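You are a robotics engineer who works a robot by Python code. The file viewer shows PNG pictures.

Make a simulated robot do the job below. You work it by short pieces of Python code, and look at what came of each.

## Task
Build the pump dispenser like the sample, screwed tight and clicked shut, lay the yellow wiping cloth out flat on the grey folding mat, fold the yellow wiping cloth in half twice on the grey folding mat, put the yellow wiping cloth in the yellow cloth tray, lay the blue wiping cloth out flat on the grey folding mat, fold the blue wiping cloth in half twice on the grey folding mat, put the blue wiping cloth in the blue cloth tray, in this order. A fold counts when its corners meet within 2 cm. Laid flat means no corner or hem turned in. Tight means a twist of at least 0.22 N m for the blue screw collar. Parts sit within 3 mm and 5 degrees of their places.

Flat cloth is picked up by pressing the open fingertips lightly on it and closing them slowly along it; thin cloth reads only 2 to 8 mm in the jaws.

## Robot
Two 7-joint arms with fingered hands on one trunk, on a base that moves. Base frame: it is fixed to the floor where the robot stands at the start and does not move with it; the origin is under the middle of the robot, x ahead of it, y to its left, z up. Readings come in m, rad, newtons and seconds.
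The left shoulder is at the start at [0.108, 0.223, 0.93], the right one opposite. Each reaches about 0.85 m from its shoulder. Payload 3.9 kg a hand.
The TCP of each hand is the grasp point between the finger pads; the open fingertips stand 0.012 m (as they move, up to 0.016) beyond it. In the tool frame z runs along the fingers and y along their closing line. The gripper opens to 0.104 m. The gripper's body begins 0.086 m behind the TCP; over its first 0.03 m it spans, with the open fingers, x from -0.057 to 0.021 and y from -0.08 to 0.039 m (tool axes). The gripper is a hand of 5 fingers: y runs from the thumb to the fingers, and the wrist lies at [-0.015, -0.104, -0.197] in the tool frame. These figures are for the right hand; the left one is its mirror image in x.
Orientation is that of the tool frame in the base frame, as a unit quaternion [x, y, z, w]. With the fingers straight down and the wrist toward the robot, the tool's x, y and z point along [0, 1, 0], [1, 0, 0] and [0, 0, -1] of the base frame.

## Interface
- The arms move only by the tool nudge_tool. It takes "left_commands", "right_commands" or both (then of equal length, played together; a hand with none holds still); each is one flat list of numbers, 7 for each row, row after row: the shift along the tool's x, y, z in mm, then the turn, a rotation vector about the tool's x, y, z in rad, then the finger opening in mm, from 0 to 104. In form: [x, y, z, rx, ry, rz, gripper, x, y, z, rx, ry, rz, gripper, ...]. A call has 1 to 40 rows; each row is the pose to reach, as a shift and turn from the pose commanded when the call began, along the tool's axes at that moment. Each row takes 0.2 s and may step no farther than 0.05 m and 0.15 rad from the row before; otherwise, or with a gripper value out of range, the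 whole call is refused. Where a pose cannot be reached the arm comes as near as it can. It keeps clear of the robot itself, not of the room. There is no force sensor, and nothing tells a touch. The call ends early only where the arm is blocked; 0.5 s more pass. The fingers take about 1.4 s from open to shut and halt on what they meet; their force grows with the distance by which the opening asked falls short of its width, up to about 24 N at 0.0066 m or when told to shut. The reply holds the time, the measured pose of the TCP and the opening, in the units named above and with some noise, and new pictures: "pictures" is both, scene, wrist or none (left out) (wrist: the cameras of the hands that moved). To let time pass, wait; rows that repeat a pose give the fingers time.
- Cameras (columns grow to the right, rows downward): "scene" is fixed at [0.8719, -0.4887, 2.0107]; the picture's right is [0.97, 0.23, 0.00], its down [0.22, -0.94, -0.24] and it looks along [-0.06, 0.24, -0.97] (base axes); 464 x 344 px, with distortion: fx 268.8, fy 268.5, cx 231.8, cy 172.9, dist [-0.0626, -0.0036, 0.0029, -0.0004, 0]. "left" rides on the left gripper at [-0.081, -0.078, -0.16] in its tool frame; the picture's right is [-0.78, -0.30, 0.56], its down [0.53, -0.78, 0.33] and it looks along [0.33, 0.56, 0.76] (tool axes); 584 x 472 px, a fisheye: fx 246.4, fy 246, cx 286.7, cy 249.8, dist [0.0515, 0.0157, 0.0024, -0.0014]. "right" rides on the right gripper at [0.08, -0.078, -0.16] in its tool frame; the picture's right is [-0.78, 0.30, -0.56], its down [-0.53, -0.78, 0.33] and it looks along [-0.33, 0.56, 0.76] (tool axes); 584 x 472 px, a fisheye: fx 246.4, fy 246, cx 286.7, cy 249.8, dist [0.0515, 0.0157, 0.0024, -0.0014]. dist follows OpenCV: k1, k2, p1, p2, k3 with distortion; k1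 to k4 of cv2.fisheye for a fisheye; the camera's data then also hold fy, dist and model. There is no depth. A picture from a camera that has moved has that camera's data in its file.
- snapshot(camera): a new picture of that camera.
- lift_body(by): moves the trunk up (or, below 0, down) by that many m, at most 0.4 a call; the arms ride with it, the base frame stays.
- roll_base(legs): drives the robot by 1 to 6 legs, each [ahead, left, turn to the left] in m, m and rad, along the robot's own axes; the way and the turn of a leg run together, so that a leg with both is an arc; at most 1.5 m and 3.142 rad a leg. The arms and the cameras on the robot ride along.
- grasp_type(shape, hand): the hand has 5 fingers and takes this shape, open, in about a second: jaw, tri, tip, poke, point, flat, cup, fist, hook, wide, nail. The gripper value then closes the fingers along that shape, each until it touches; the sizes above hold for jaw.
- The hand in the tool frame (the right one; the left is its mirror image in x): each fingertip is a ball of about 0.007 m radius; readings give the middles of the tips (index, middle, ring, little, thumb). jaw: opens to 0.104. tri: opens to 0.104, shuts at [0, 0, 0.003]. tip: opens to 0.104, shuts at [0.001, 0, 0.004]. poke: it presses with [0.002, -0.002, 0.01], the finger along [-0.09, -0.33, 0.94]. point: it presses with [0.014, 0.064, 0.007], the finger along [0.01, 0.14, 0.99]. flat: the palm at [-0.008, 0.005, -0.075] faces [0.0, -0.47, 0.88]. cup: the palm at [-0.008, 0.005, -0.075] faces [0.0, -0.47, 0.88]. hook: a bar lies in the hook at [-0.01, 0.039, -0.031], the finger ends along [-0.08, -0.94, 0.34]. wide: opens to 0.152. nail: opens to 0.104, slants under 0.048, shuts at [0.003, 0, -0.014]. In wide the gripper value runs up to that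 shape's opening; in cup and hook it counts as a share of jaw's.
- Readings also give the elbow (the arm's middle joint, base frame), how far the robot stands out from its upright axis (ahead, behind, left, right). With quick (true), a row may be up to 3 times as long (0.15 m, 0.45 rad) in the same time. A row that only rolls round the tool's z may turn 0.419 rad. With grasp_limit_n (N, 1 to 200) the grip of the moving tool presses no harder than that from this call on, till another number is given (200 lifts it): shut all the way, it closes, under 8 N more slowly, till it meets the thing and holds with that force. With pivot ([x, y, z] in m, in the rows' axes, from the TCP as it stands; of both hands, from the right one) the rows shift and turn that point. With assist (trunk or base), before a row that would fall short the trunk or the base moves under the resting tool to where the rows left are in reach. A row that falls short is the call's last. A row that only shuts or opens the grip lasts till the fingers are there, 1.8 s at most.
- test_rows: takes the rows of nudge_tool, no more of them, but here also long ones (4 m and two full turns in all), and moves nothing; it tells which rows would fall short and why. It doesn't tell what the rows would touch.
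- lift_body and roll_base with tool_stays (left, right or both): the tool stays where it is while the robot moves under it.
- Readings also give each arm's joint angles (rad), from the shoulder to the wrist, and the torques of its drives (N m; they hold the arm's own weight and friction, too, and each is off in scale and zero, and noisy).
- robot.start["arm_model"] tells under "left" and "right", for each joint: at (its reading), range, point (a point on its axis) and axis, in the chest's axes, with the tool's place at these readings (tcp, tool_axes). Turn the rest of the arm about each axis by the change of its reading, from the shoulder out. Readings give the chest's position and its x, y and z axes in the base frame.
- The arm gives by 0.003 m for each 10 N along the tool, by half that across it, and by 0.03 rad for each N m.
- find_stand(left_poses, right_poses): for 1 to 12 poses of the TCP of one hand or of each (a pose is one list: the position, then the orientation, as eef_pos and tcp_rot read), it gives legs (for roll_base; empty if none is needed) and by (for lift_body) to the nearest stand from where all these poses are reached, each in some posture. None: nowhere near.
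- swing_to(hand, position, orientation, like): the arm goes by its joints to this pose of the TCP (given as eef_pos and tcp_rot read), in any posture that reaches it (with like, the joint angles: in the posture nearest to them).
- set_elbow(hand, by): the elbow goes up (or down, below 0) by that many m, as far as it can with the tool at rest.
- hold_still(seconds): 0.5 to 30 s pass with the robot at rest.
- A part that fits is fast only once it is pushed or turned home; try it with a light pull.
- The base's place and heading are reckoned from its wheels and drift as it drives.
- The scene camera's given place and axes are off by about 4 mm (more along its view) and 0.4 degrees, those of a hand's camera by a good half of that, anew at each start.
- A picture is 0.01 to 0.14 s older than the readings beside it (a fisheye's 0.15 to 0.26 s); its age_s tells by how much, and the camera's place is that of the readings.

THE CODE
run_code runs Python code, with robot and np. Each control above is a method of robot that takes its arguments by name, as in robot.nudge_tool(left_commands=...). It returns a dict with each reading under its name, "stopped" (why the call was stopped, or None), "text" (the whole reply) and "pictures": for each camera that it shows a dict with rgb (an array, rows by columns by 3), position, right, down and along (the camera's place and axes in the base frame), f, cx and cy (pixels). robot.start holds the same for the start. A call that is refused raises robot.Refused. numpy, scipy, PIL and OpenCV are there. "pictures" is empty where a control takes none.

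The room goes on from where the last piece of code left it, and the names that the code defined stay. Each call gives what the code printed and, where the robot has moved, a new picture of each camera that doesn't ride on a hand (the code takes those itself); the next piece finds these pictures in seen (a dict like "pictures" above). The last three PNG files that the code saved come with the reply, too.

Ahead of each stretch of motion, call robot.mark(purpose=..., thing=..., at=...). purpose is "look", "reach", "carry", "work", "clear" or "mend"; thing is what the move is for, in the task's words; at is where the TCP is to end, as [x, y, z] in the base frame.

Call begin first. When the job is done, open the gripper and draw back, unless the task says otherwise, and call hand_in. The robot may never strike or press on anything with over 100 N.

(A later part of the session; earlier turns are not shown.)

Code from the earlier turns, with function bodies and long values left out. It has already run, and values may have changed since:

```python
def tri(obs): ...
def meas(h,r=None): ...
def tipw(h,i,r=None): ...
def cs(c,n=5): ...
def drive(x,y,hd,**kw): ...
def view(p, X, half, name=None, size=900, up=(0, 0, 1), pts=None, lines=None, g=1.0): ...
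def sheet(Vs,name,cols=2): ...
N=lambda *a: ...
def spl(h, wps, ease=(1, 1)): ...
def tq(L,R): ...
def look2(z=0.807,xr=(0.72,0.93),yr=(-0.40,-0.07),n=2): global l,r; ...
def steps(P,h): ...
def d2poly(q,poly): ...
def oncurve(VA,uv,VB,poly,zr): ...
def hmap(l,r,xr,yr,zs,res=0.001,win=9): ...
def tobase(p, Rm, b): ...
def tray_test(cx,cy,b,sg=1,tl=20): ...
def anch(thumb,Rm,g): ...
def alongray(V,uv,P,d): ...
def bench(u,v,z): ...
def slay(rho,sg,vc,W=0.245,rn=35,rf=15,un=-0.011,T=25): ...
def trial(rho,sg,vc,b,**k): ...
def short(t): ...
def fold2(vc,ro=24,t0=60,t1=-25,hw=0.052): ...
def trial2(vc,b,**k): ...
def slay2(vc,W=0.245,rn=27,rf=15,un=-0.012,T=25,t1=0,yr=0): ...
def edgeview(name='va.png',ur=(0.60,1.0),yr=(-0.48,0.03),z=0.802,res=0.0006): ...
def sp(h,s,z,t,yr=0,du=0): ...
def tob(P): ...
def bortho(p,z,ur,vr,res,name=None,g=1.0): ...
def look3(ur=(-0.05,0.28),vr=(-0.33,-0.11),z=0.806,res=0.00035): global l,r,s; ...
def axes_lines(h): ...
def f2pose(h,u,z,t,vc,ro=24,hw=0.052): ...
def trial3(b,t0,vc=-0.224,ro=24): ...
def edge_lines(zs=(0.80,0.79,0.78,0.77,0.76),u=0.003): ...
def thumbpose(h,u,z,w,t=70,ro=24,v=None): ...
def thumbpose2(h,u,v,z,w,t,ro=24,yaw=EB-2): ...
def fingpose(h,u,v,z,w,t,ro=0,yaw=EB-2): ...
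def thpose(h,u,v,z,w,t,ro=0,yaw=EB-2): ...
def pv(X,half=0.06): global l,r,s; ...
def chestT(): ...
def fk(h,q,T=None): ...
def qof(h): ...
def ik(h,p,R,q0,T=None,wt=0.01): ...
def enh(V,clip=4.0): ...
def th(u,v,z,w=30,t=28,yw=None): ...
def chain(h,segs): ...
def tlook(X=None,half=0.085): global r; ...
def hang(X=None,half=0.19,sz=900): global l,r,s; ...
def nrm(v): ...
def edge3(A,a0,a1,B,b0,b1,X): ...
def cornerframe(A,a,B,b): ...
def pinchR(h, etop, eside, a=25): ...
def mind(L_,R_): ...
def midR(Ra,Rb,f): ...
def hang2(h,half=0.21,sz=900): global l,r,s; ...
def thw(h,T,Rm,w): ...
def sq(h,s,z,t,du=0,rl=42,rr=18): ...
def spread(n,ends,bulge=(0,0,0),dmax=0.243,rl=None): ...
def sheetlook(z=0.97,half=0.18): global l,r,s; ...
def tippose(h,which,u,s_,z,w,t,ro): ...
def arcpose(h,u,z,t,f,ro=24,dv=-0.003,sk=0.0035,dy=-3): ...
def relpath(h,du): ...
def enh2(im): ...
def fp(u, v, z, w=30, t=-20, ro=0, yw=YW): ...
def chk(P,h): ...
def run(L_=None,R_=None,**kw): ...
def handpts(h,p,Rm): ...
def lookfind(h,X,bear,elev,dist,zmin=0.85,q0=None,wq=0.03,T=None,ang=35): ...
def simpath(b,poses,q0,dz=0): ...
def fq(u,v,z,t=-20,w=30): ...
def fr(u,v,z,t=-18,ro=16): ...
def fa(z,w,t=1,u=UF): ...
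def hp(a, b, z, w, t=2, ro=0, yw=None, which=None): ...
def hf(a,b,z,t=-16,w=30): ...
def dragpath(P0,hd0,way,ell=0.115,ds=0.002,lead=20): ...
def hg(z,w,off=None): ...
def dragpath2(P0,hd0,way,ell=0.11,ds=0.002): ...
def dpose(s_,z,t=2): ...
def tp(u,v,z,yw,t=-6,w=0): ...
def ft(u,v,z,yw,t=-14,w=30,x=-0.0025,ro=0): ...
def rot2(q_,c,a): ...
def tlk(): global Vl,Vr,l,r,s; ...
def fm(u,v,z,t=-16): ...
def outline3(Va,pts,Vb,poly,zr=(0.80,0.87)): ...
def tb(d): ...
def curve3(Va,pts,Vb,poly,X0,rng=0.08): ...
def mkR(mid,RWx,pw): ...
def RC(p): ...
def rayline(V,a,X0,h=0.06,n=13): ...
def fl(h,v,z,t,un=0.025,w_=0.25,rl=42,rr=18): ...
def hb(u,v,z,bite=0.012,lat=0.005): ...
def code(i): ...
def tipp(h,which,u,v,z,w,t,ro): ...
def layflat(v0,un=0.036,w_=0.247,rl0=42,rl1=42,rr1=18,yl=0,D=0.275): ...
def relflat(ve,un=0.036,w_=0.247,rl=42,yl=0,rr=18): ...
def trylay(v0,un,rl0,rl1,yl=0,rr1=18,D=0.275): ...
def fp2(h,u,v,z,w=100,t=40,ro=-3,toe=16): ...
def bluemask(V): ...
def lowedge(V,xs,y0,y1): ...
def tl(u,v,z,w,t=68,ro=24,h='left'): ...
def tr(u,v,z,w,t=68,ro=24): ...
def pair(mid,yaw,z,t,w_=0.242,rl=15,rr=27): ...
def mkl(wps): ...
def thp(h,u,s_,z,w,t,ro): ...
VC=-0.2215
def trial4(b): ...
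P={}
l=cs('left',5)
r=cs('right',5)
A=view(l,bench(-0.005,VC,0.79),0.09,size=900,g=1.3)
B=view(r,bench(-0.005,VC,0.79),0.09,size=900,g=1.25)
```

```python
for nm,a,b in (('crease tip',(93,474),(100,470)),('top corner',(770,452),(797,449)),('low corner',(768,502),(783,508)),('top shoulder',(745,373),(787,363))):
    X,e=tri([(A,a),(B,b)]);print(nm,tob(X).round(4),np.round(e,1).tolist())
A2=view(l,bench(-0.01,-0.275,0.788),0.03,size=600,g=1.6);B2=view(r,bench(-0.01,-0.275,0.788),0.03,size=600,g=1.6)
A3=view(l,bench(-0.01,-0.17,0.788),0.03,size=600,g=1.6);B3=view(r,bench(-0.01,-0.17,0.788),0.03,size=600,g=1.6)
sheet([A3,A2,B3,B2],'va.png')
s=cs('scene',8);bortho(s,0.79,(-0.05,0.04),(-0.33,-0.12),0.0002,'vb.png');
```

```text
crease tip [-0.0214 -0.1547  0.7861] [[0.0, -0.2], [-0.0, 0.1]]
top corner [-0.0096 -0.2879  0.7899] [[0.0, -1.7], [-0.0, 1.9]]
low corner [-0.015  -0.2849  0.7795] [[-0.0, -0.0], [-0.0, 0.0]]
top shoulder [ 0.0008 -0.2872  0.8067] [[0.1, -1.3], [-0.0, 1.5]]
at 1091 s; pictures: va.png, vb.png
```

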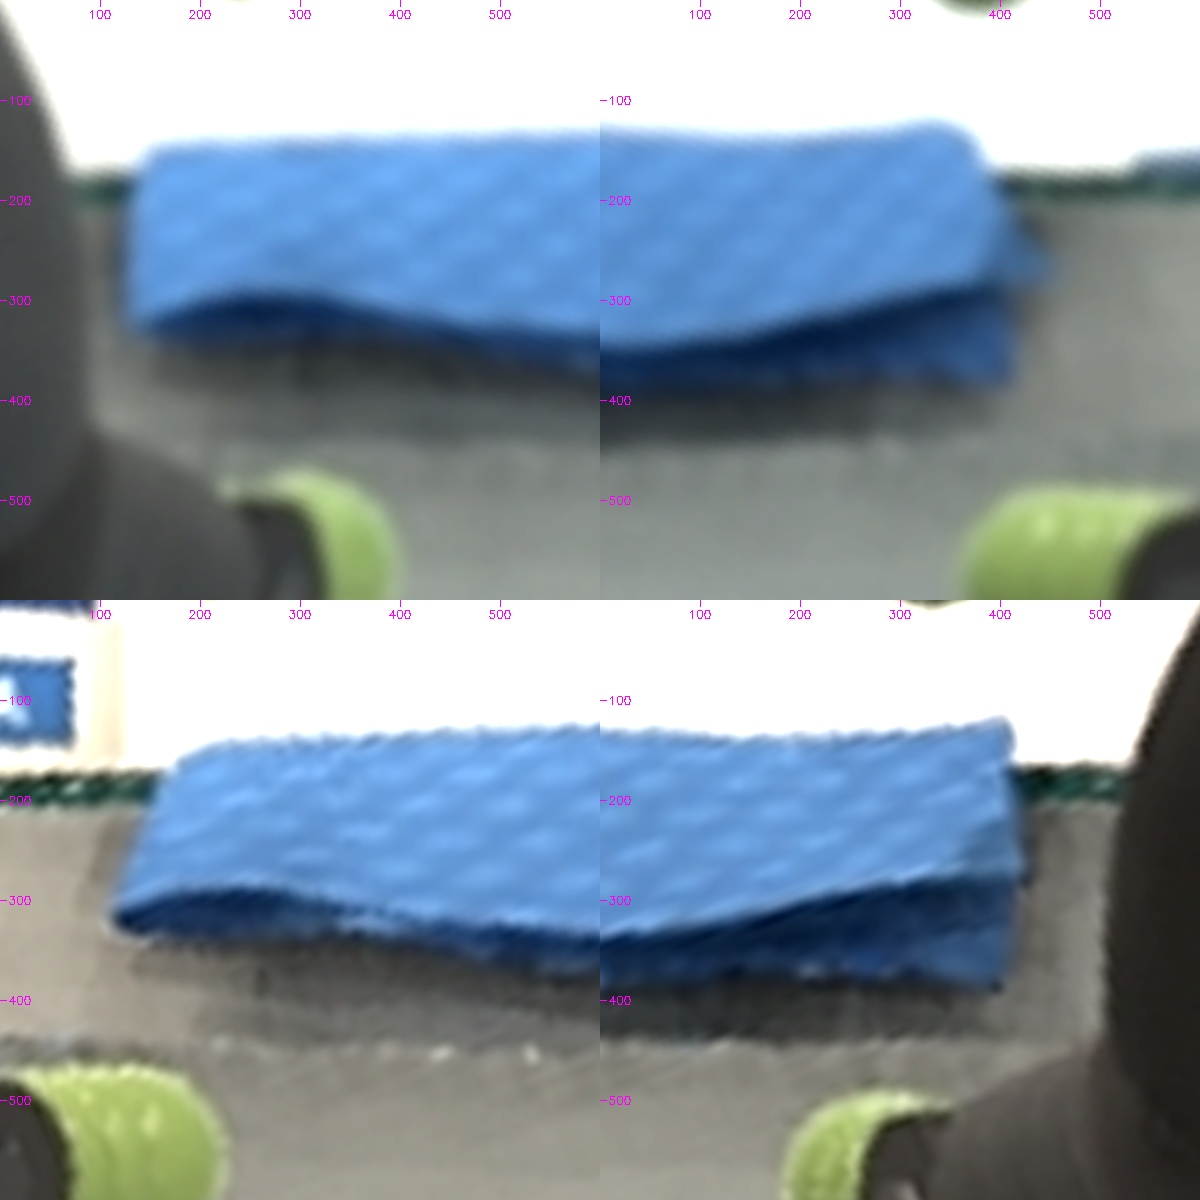

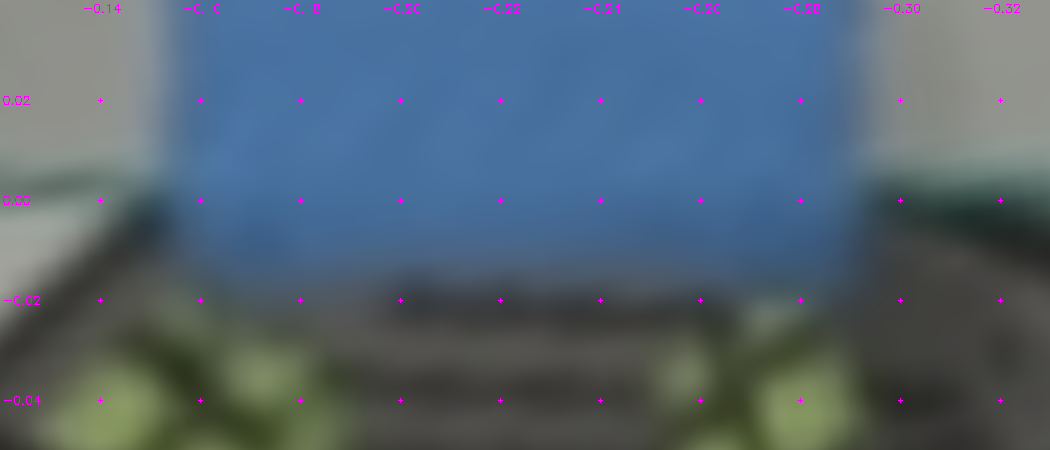

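```python
VH={'left':-0.170,'right':-0.2725}
OFF={'left':np.array([0,0.0005,0.0003]),'right':np.array([0,-0.0005,0.001])}
P={}
for h in VH:
    P[h]=spl(h,[(*thumbpose(h,u,z,w,68),n) for u,z,w,n in ((-0.026,0.763,50,2),(-0.0068,0.764,50,3),(-0.0072,0.771,45,2),(-0.012,0.778,39,2),(-0.016,0.786,32,2),(-0.014,0.794,27,2),(-0.0095,0.798,23,2))])
ok=run(P['left'],P['right'])
l=cs('left',5);r=cs('right',5)
l=cs('left',5);r=cs('right',5)
Vs=[view(p,bench(-0.012,v,0.80),0.04,size=600,g=1.35) for p in (l,r) for v in (-0.172,-0.222,-0.272)];sheet(Vs,'va.png',3)
for h in ('left','right'): print(h,tob(meas(h)[0]),[np.round(tob(tipw(h,i)),4).tolist() for i in (0,1,4)])
```

```text
left [ 0.6678 -0.1691  0.8167] err mm [0.6 0.4 0.2] rot [ 0.    -0.002 -0.001] w 0.0238 q [ 0.12  0.32 -1.45  1.47 -1.88 -1.26  2.28] tau [3.48, -1.04, 1.43, 6.12, -0.88, -0.51, 0.1] elb [0.4032, 0.1795, 0.9208]
right [ 0.6751 -0.2731  0.8164] err mm [ 1.1 -0.4 -0.8] rot [ 0.002  0.002 -0.001] w 0.0238 q [ 0.53  0.78 -2.    1.63 -1.68 -1.59  2.59] tau [6.0, 6.05, 2.97, 3.89, -0.69, -0.89, 0.05] elb [0.5013, -0.5709, 1.023]
t 1094.9 base [0.3561, -0.1356, 0.031] chest [0.3319, -0.1355, 1.2368]
left [-0.0044 -0.1692  0.8167] [[0.0024, -0.1782, 0.8344], [0.0089, -0.1627, 0.8312], [-0.0077, -0.1706, 0.7997]]
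right [-0.004  -0.2734  0.8164] [[0.0029, -0.2636, 0.8328], [0.01, -0.2807, 0.8316], [-0.0085, -0.2718, 0.7983]]
at 1095 s; pictures: scene, va.png
```

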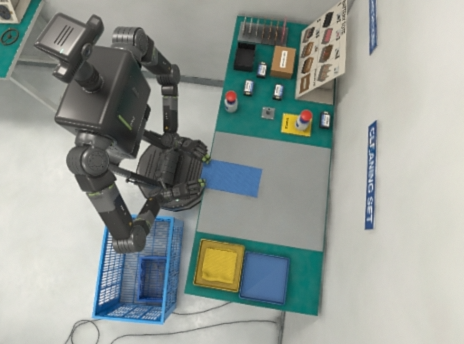

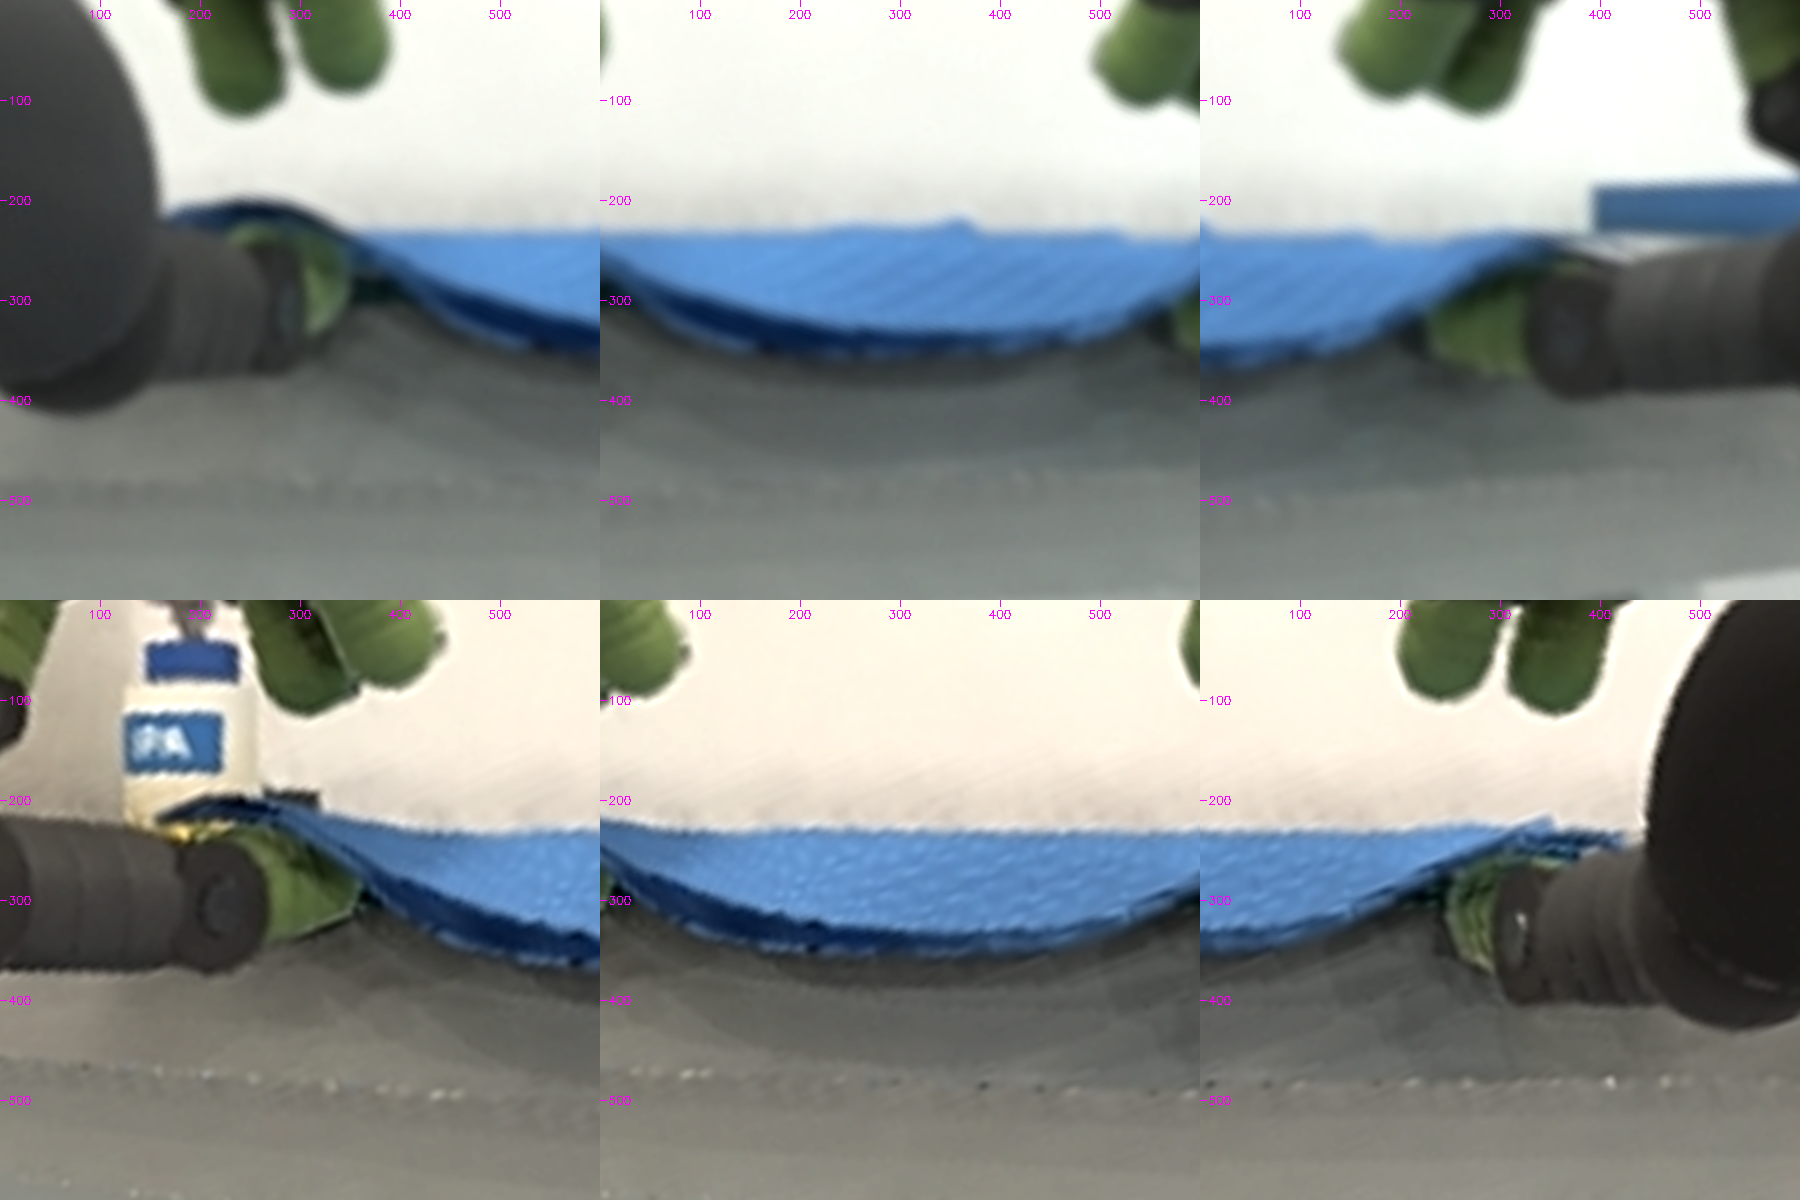

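```python
W_={h:spl(h,[(*thumbpose(h,-0.0095,0.800,10,68),2),(*thumbpose(h,-0.0095,0.801,0,68),2)]) for h in ('left','right')}
for h in W_: W_[h]+= [W_[h][-1]]*2
ok=run(W_['left'],W_['right'],grasp_limit_n=9)
robot.mark(purpose='work',thing='blue wiping cloth (second fold)',at=bench(0.2285,-0.229,0.831).tolist())
AK=dict(dv=-0.007,sk=0.0035,dy=-3)
A1={h:spl(h,[(*arcpose(h,u,z,t,f,**AK),n) for u,z,t,f,n in ((-0.002,0.832,58,0.05,3),(0.041,0.882,33,0.25,5),(0.117,0.913,3,0.55,6),(0.172,0.898,-14,0.8,4),(0.205,0.866,-23,0.95,3),(0.219,0.847,-26,1,2))]) for h in ('left','right')}
ok=ok and run(A1['left'],A1['right'])
look3(ur=(0.05,0.30))
Vl=view(l,bench(0.2,-0.228,0.82),0.11,size=900,g=1.15);Vr=view(r,bench(0.2,-0.228,0.82),0.11,size=900)
sheet([Vl,Vr],'vb.png');print(tob(l['position']),tob(r['position']))
```

```text
left [ 0.6619 -0.1703  0.8092] err mm [-1.  -0.5  0.4] rot [-0.001 -0.002  0.   ] w 0.0 q [ 0.12  0.31 -1.46  1.44 -1.9  -1.28  2.3 ] tau [2.91, -0.69, 1.11, 5.64, -0.69, -0.29, 0.12] elb [0.4022, 0.1692, 0.919]
right [ 0.6703 -0.2703  0.8094] err mm [ 0.6  2.7 -0.1] rot [ 0.002  0.002 -0.001] w 0.0 q [ 0.51  0.77 -2.    1.6  -1.69 -1.6   2.6 ] tau [6.33, 5.8, 2.64, 3.61, -0.56, -0.7, 0.06] elb [0.4991, -0.5662, 1.0146]
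t 1096.7 base [0.3561, -0.1356, 0.031] chest [0.3316, -0.1355, 1.2368]
left [ 0.8929 -0.1611  0.8487] err mm [-1.8 -0.7  1.4] rot [-0.003 -0.003 -0.004] w 0.0 q [ 0.85  0.05 -0.78  1.09  0.72 -1.33  0.84] tau [16.15, -1.64, 3.71, 5.67, 0.14, 0.57, 0.08] elb [0.6203, 0.0983, 1.026]
right [ 0.8964 -0.2659  0.8476] err mm [ 1.8  0.2 -0.4] rot [ 0.003 -0.002  0.003] w 0.0 q [ 1.48  0.6  -2.03  1.28  1.82 -0.67  0.8 ] tau [17.78, 1.51, 6.59, -0.49, 0.13, 0.5, 0.08] elb [0.6625, -0.5167, 1.1979]
t 1102.8 base [0.3561, -0.1356, 0.031] chest [0.336, -0.1371, 1.2326]
left [ 0.2207 -0.1761  0.8487] [[0.2232, -0.186, 0.8473], [0.2208, -0.1696, 0.8396], [0.2117, -0.1775, 0.8489]]
right [ 0.2173 -0.2809  0.8476] [[0.2201, -0.2703, 0.846], [0.2173, -0.2862, 0.8383], [0.2085, -0.2787, 0.8477]]
[ 0.2288 -0.1839  1.0436] [ 0.2253 -0.2739  1.0425]
at 1103 s; pictures: scene, va.png, vb.png
```

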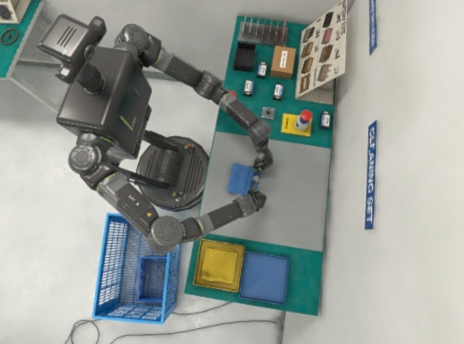

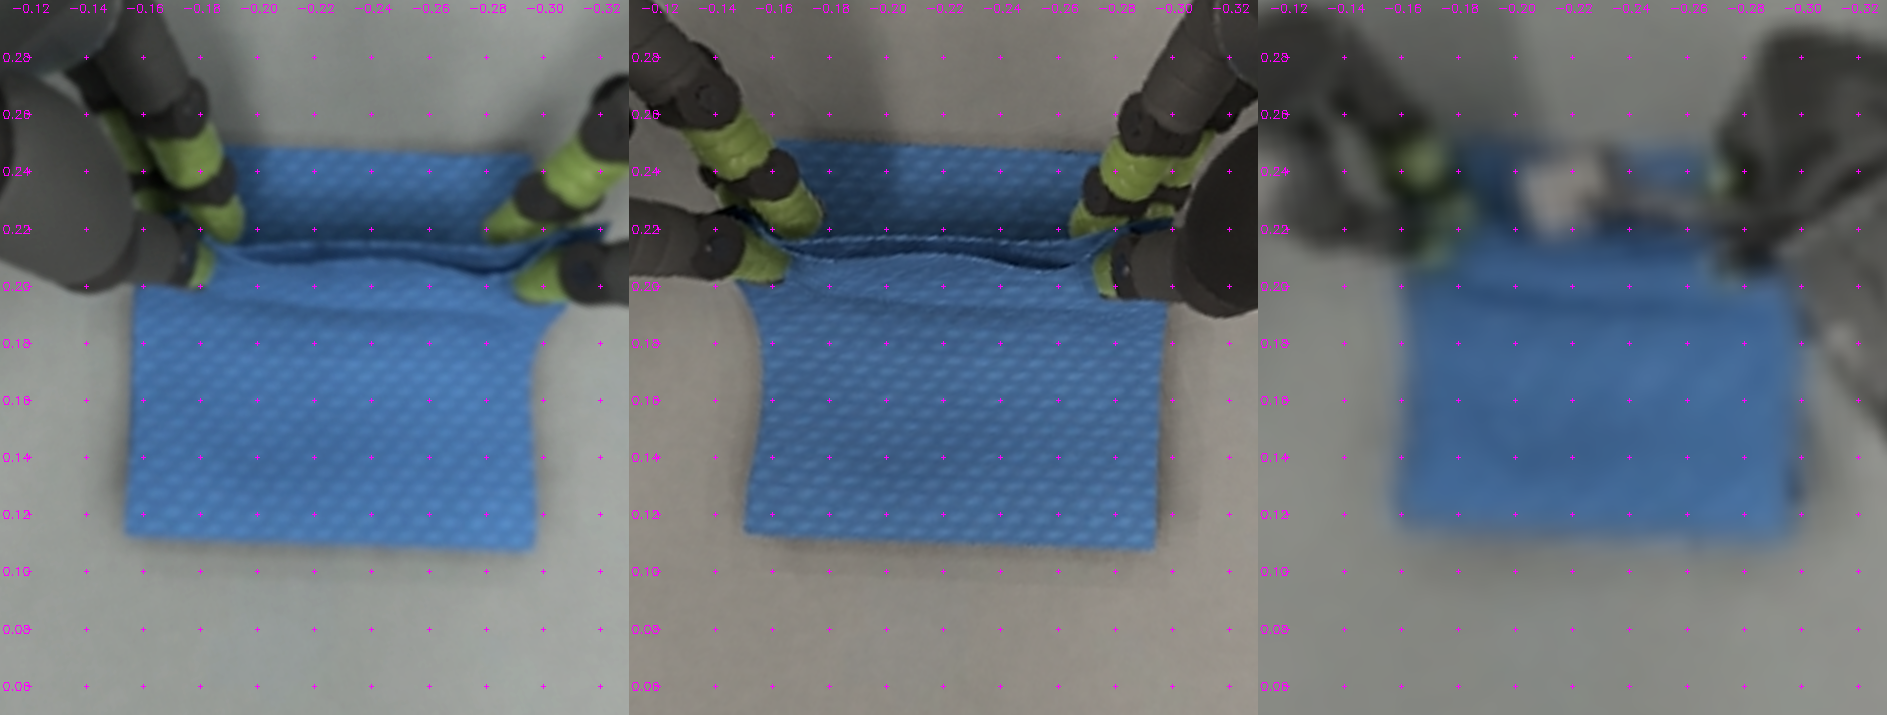

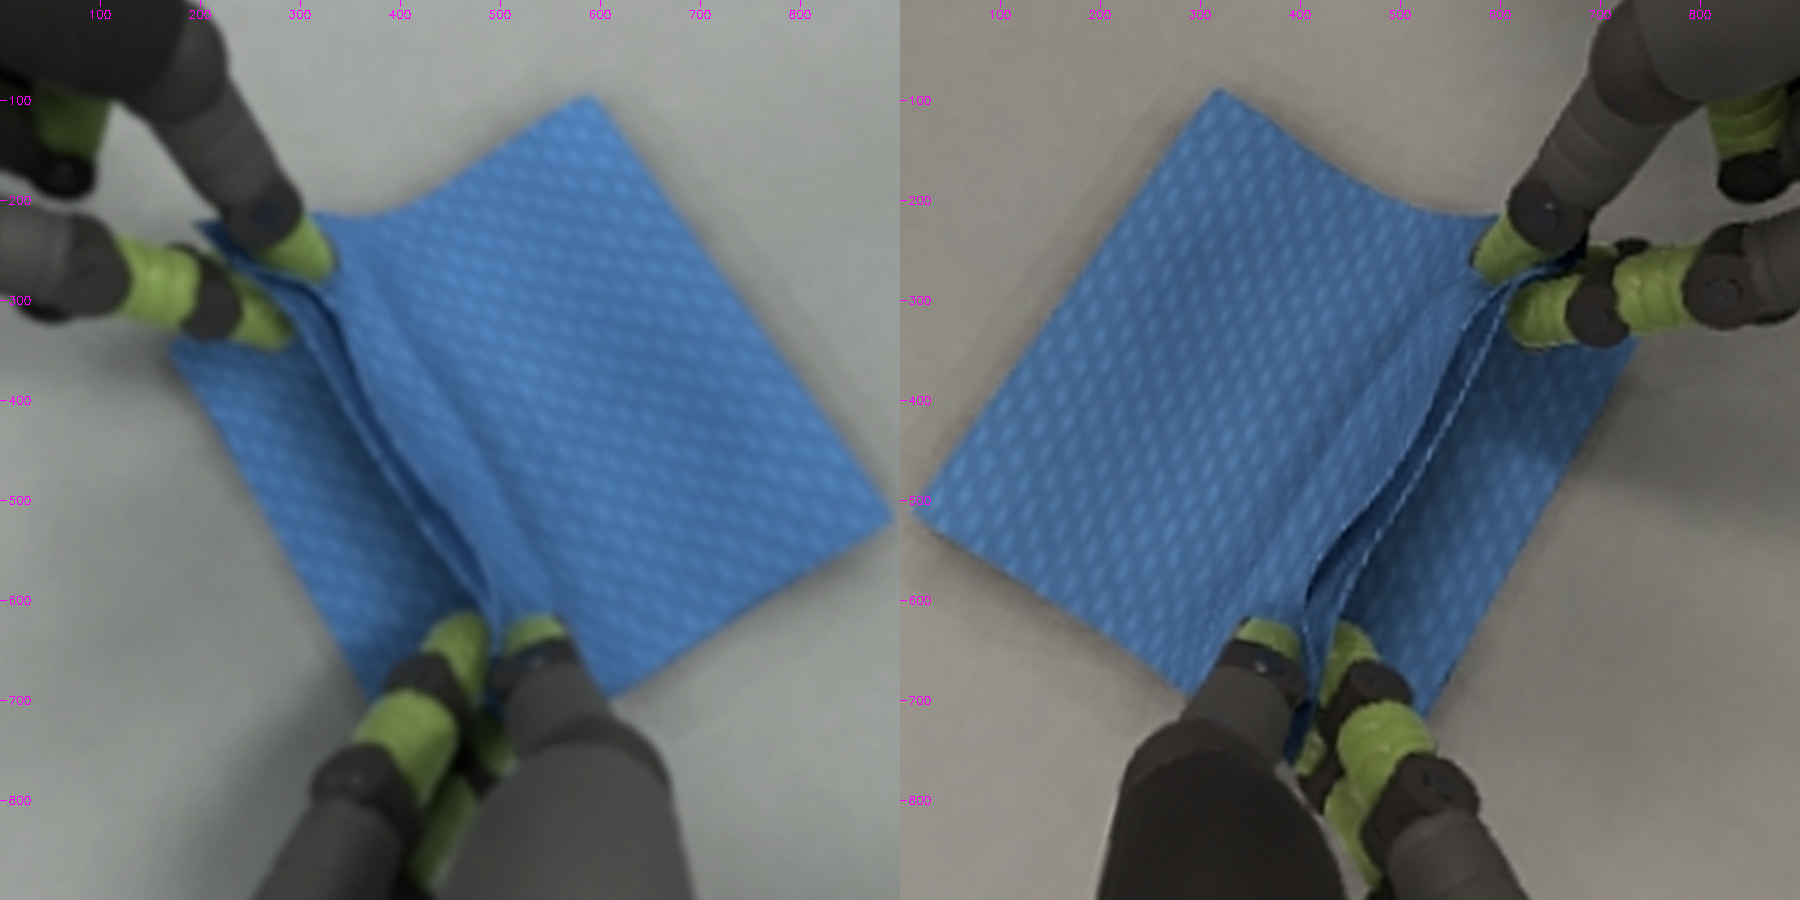

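```python
OFF={'left':np.array([0.001,0.0005,-0.0005]),'right':np.array([-0.0015,-0.0005,0.0005])}
A2={h:spl(h,[(*arcpose(h,0.2295,0.831,-28,1,**AK),3)]) for h in ('left','right')}
ok=run(A2['left'],A2['right'])
look3(ur=(0.05,0.30),z=0.808)
```

```text
left [ 0.9059 -0.1612  0.8343] err mm [-0.3 -1.5  3.8] rot [ 0.002 -0.005 -0.005] w 0.0 q [ 0.89  0.   -0.77  0.93  0.75 -1.29  0.78] tau [16.52, -2.02, 3.06, 5.28, 0.05, 0.64, 0.01] elb [0.6253, 0.0871, 1.0364]
right [ 0.9044 -0.2646  0.8305] err mm [ 0.8  0.8 -1. ] rot [-0.002 -0.003  0.004] w 0.0 q [ 1.43  0.55 -1.99  1.16  1.88 -0.72  0.72] tau [17.7, 1.12, 6.01, -0.24, 0.09, 0.58, 0.08] elb [0.669, -0.5032, 1.179]
t 1103.8 base [0.3562, -0.1356, 0.031] chest [0.3364, -0.1372, 1.2327]
left [ 0.2337 -0.1771  0.8343] [[0.2362, -0.1869, 0.8328], [0.2335, -0.1705, 0.8253], [0.2247, -0.1784, 0.8348]]
right [ 0.2253 -0.2801  0.8305] [[0.2281, -0.2696, 0.8287], [0.225, -0.2855, 0.8212], [0.2166, -0.2779, 0.8309]]
at 1104 s; pictures: scene, va.png
```

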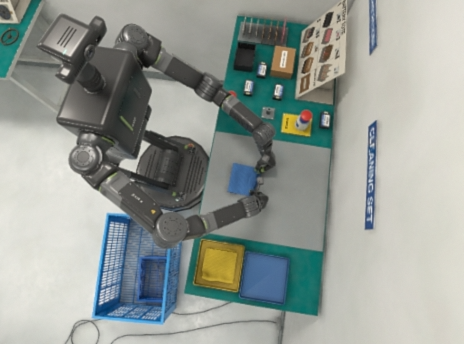

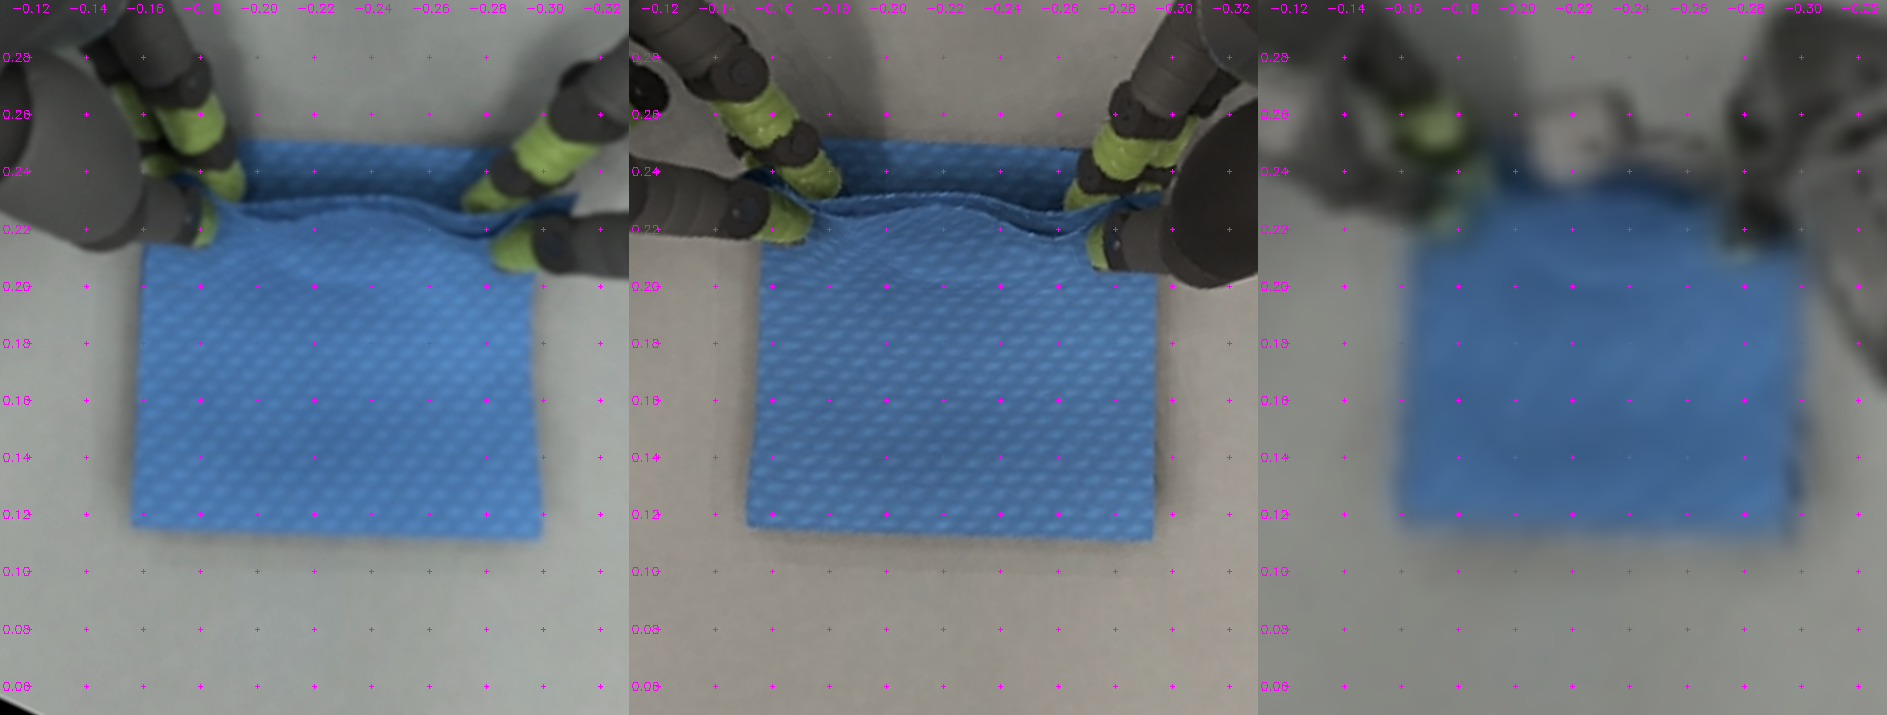

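```python
TV={'left':-0.178,'right':-0.279}
OFF={'left':np.array([0.0,0.0005,-0.0015]),'right':np.array([-0.001,-0.0005,0.0005])}
A3={h:relpath(h,0.007) for h in ('left','right')}
robot.mark(purpose='clear',thing='blue wiping cloth',at=[float(x) for x in A3['right'][-1][0]])
ok=run(A3['left'],A3['right'])
look3(ur=(0.05,0.30),z=0.810)
Vl=view(l,bench(0.2,-0.228,0.81),0.11,size=900,g=1.15);Vr=view(r,bench(0.2,-0.228,0.81),0.11,size=900,g=1.1)
sheet([Vl,Vr],'vb.png');print(tob(l['position']),tob(r['position']))
```

```text
left [ 0.9464 -0.1287  0.9056] err mm [-0.3  0.  -0.2] rot [-0.002  0.003  0.001] w 0.0296 q [ 0.7   0.24 -0.82  1.49  0.3  -0.94  0.95] tau [15.0, -1.33, 4.69, 5.83, -0.29, 1.13, 0.06] elb [0.5829, 0.157, 0.9991]
right [ 0.9506 -0.2932  0.9058] err mm [ 1.2  0.1 -2. ] rot [-0.     0.    -0.003] w 0.0303 q [ 1.32  0.85 -1.77  1.6   0.51 -0.44  1.58] tau [15.87, 3.32, 7.8, 1.45, -0.23, 0.59, 0.03] elb [0.6078, -0.5822, 1.1699]
t 1107.5 base [0.3561, -0.1356, 0.031] chest [0.3357, -0.1354, 1.2344]
left [ 0.2762 -0.1473  0.9056] [[0.2968, -0.158, 0.9101], [0.2995, -0.1429, 0.9034], [0.2538, -0.1484, 0.8986]]
right [ 0.2695 -0.3117  0.9058] [[0.2921, -0.3031, 0.9099], [0.2917, -0.3196, 0.9036], [0.2481, -0.3098, 0.8981]]
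[ 0.1654 -0.1502  1.0651] [ 0.1546 -0.2943  1.0665]
at 1108 s; pictures: scene, va.png, vb.png
```

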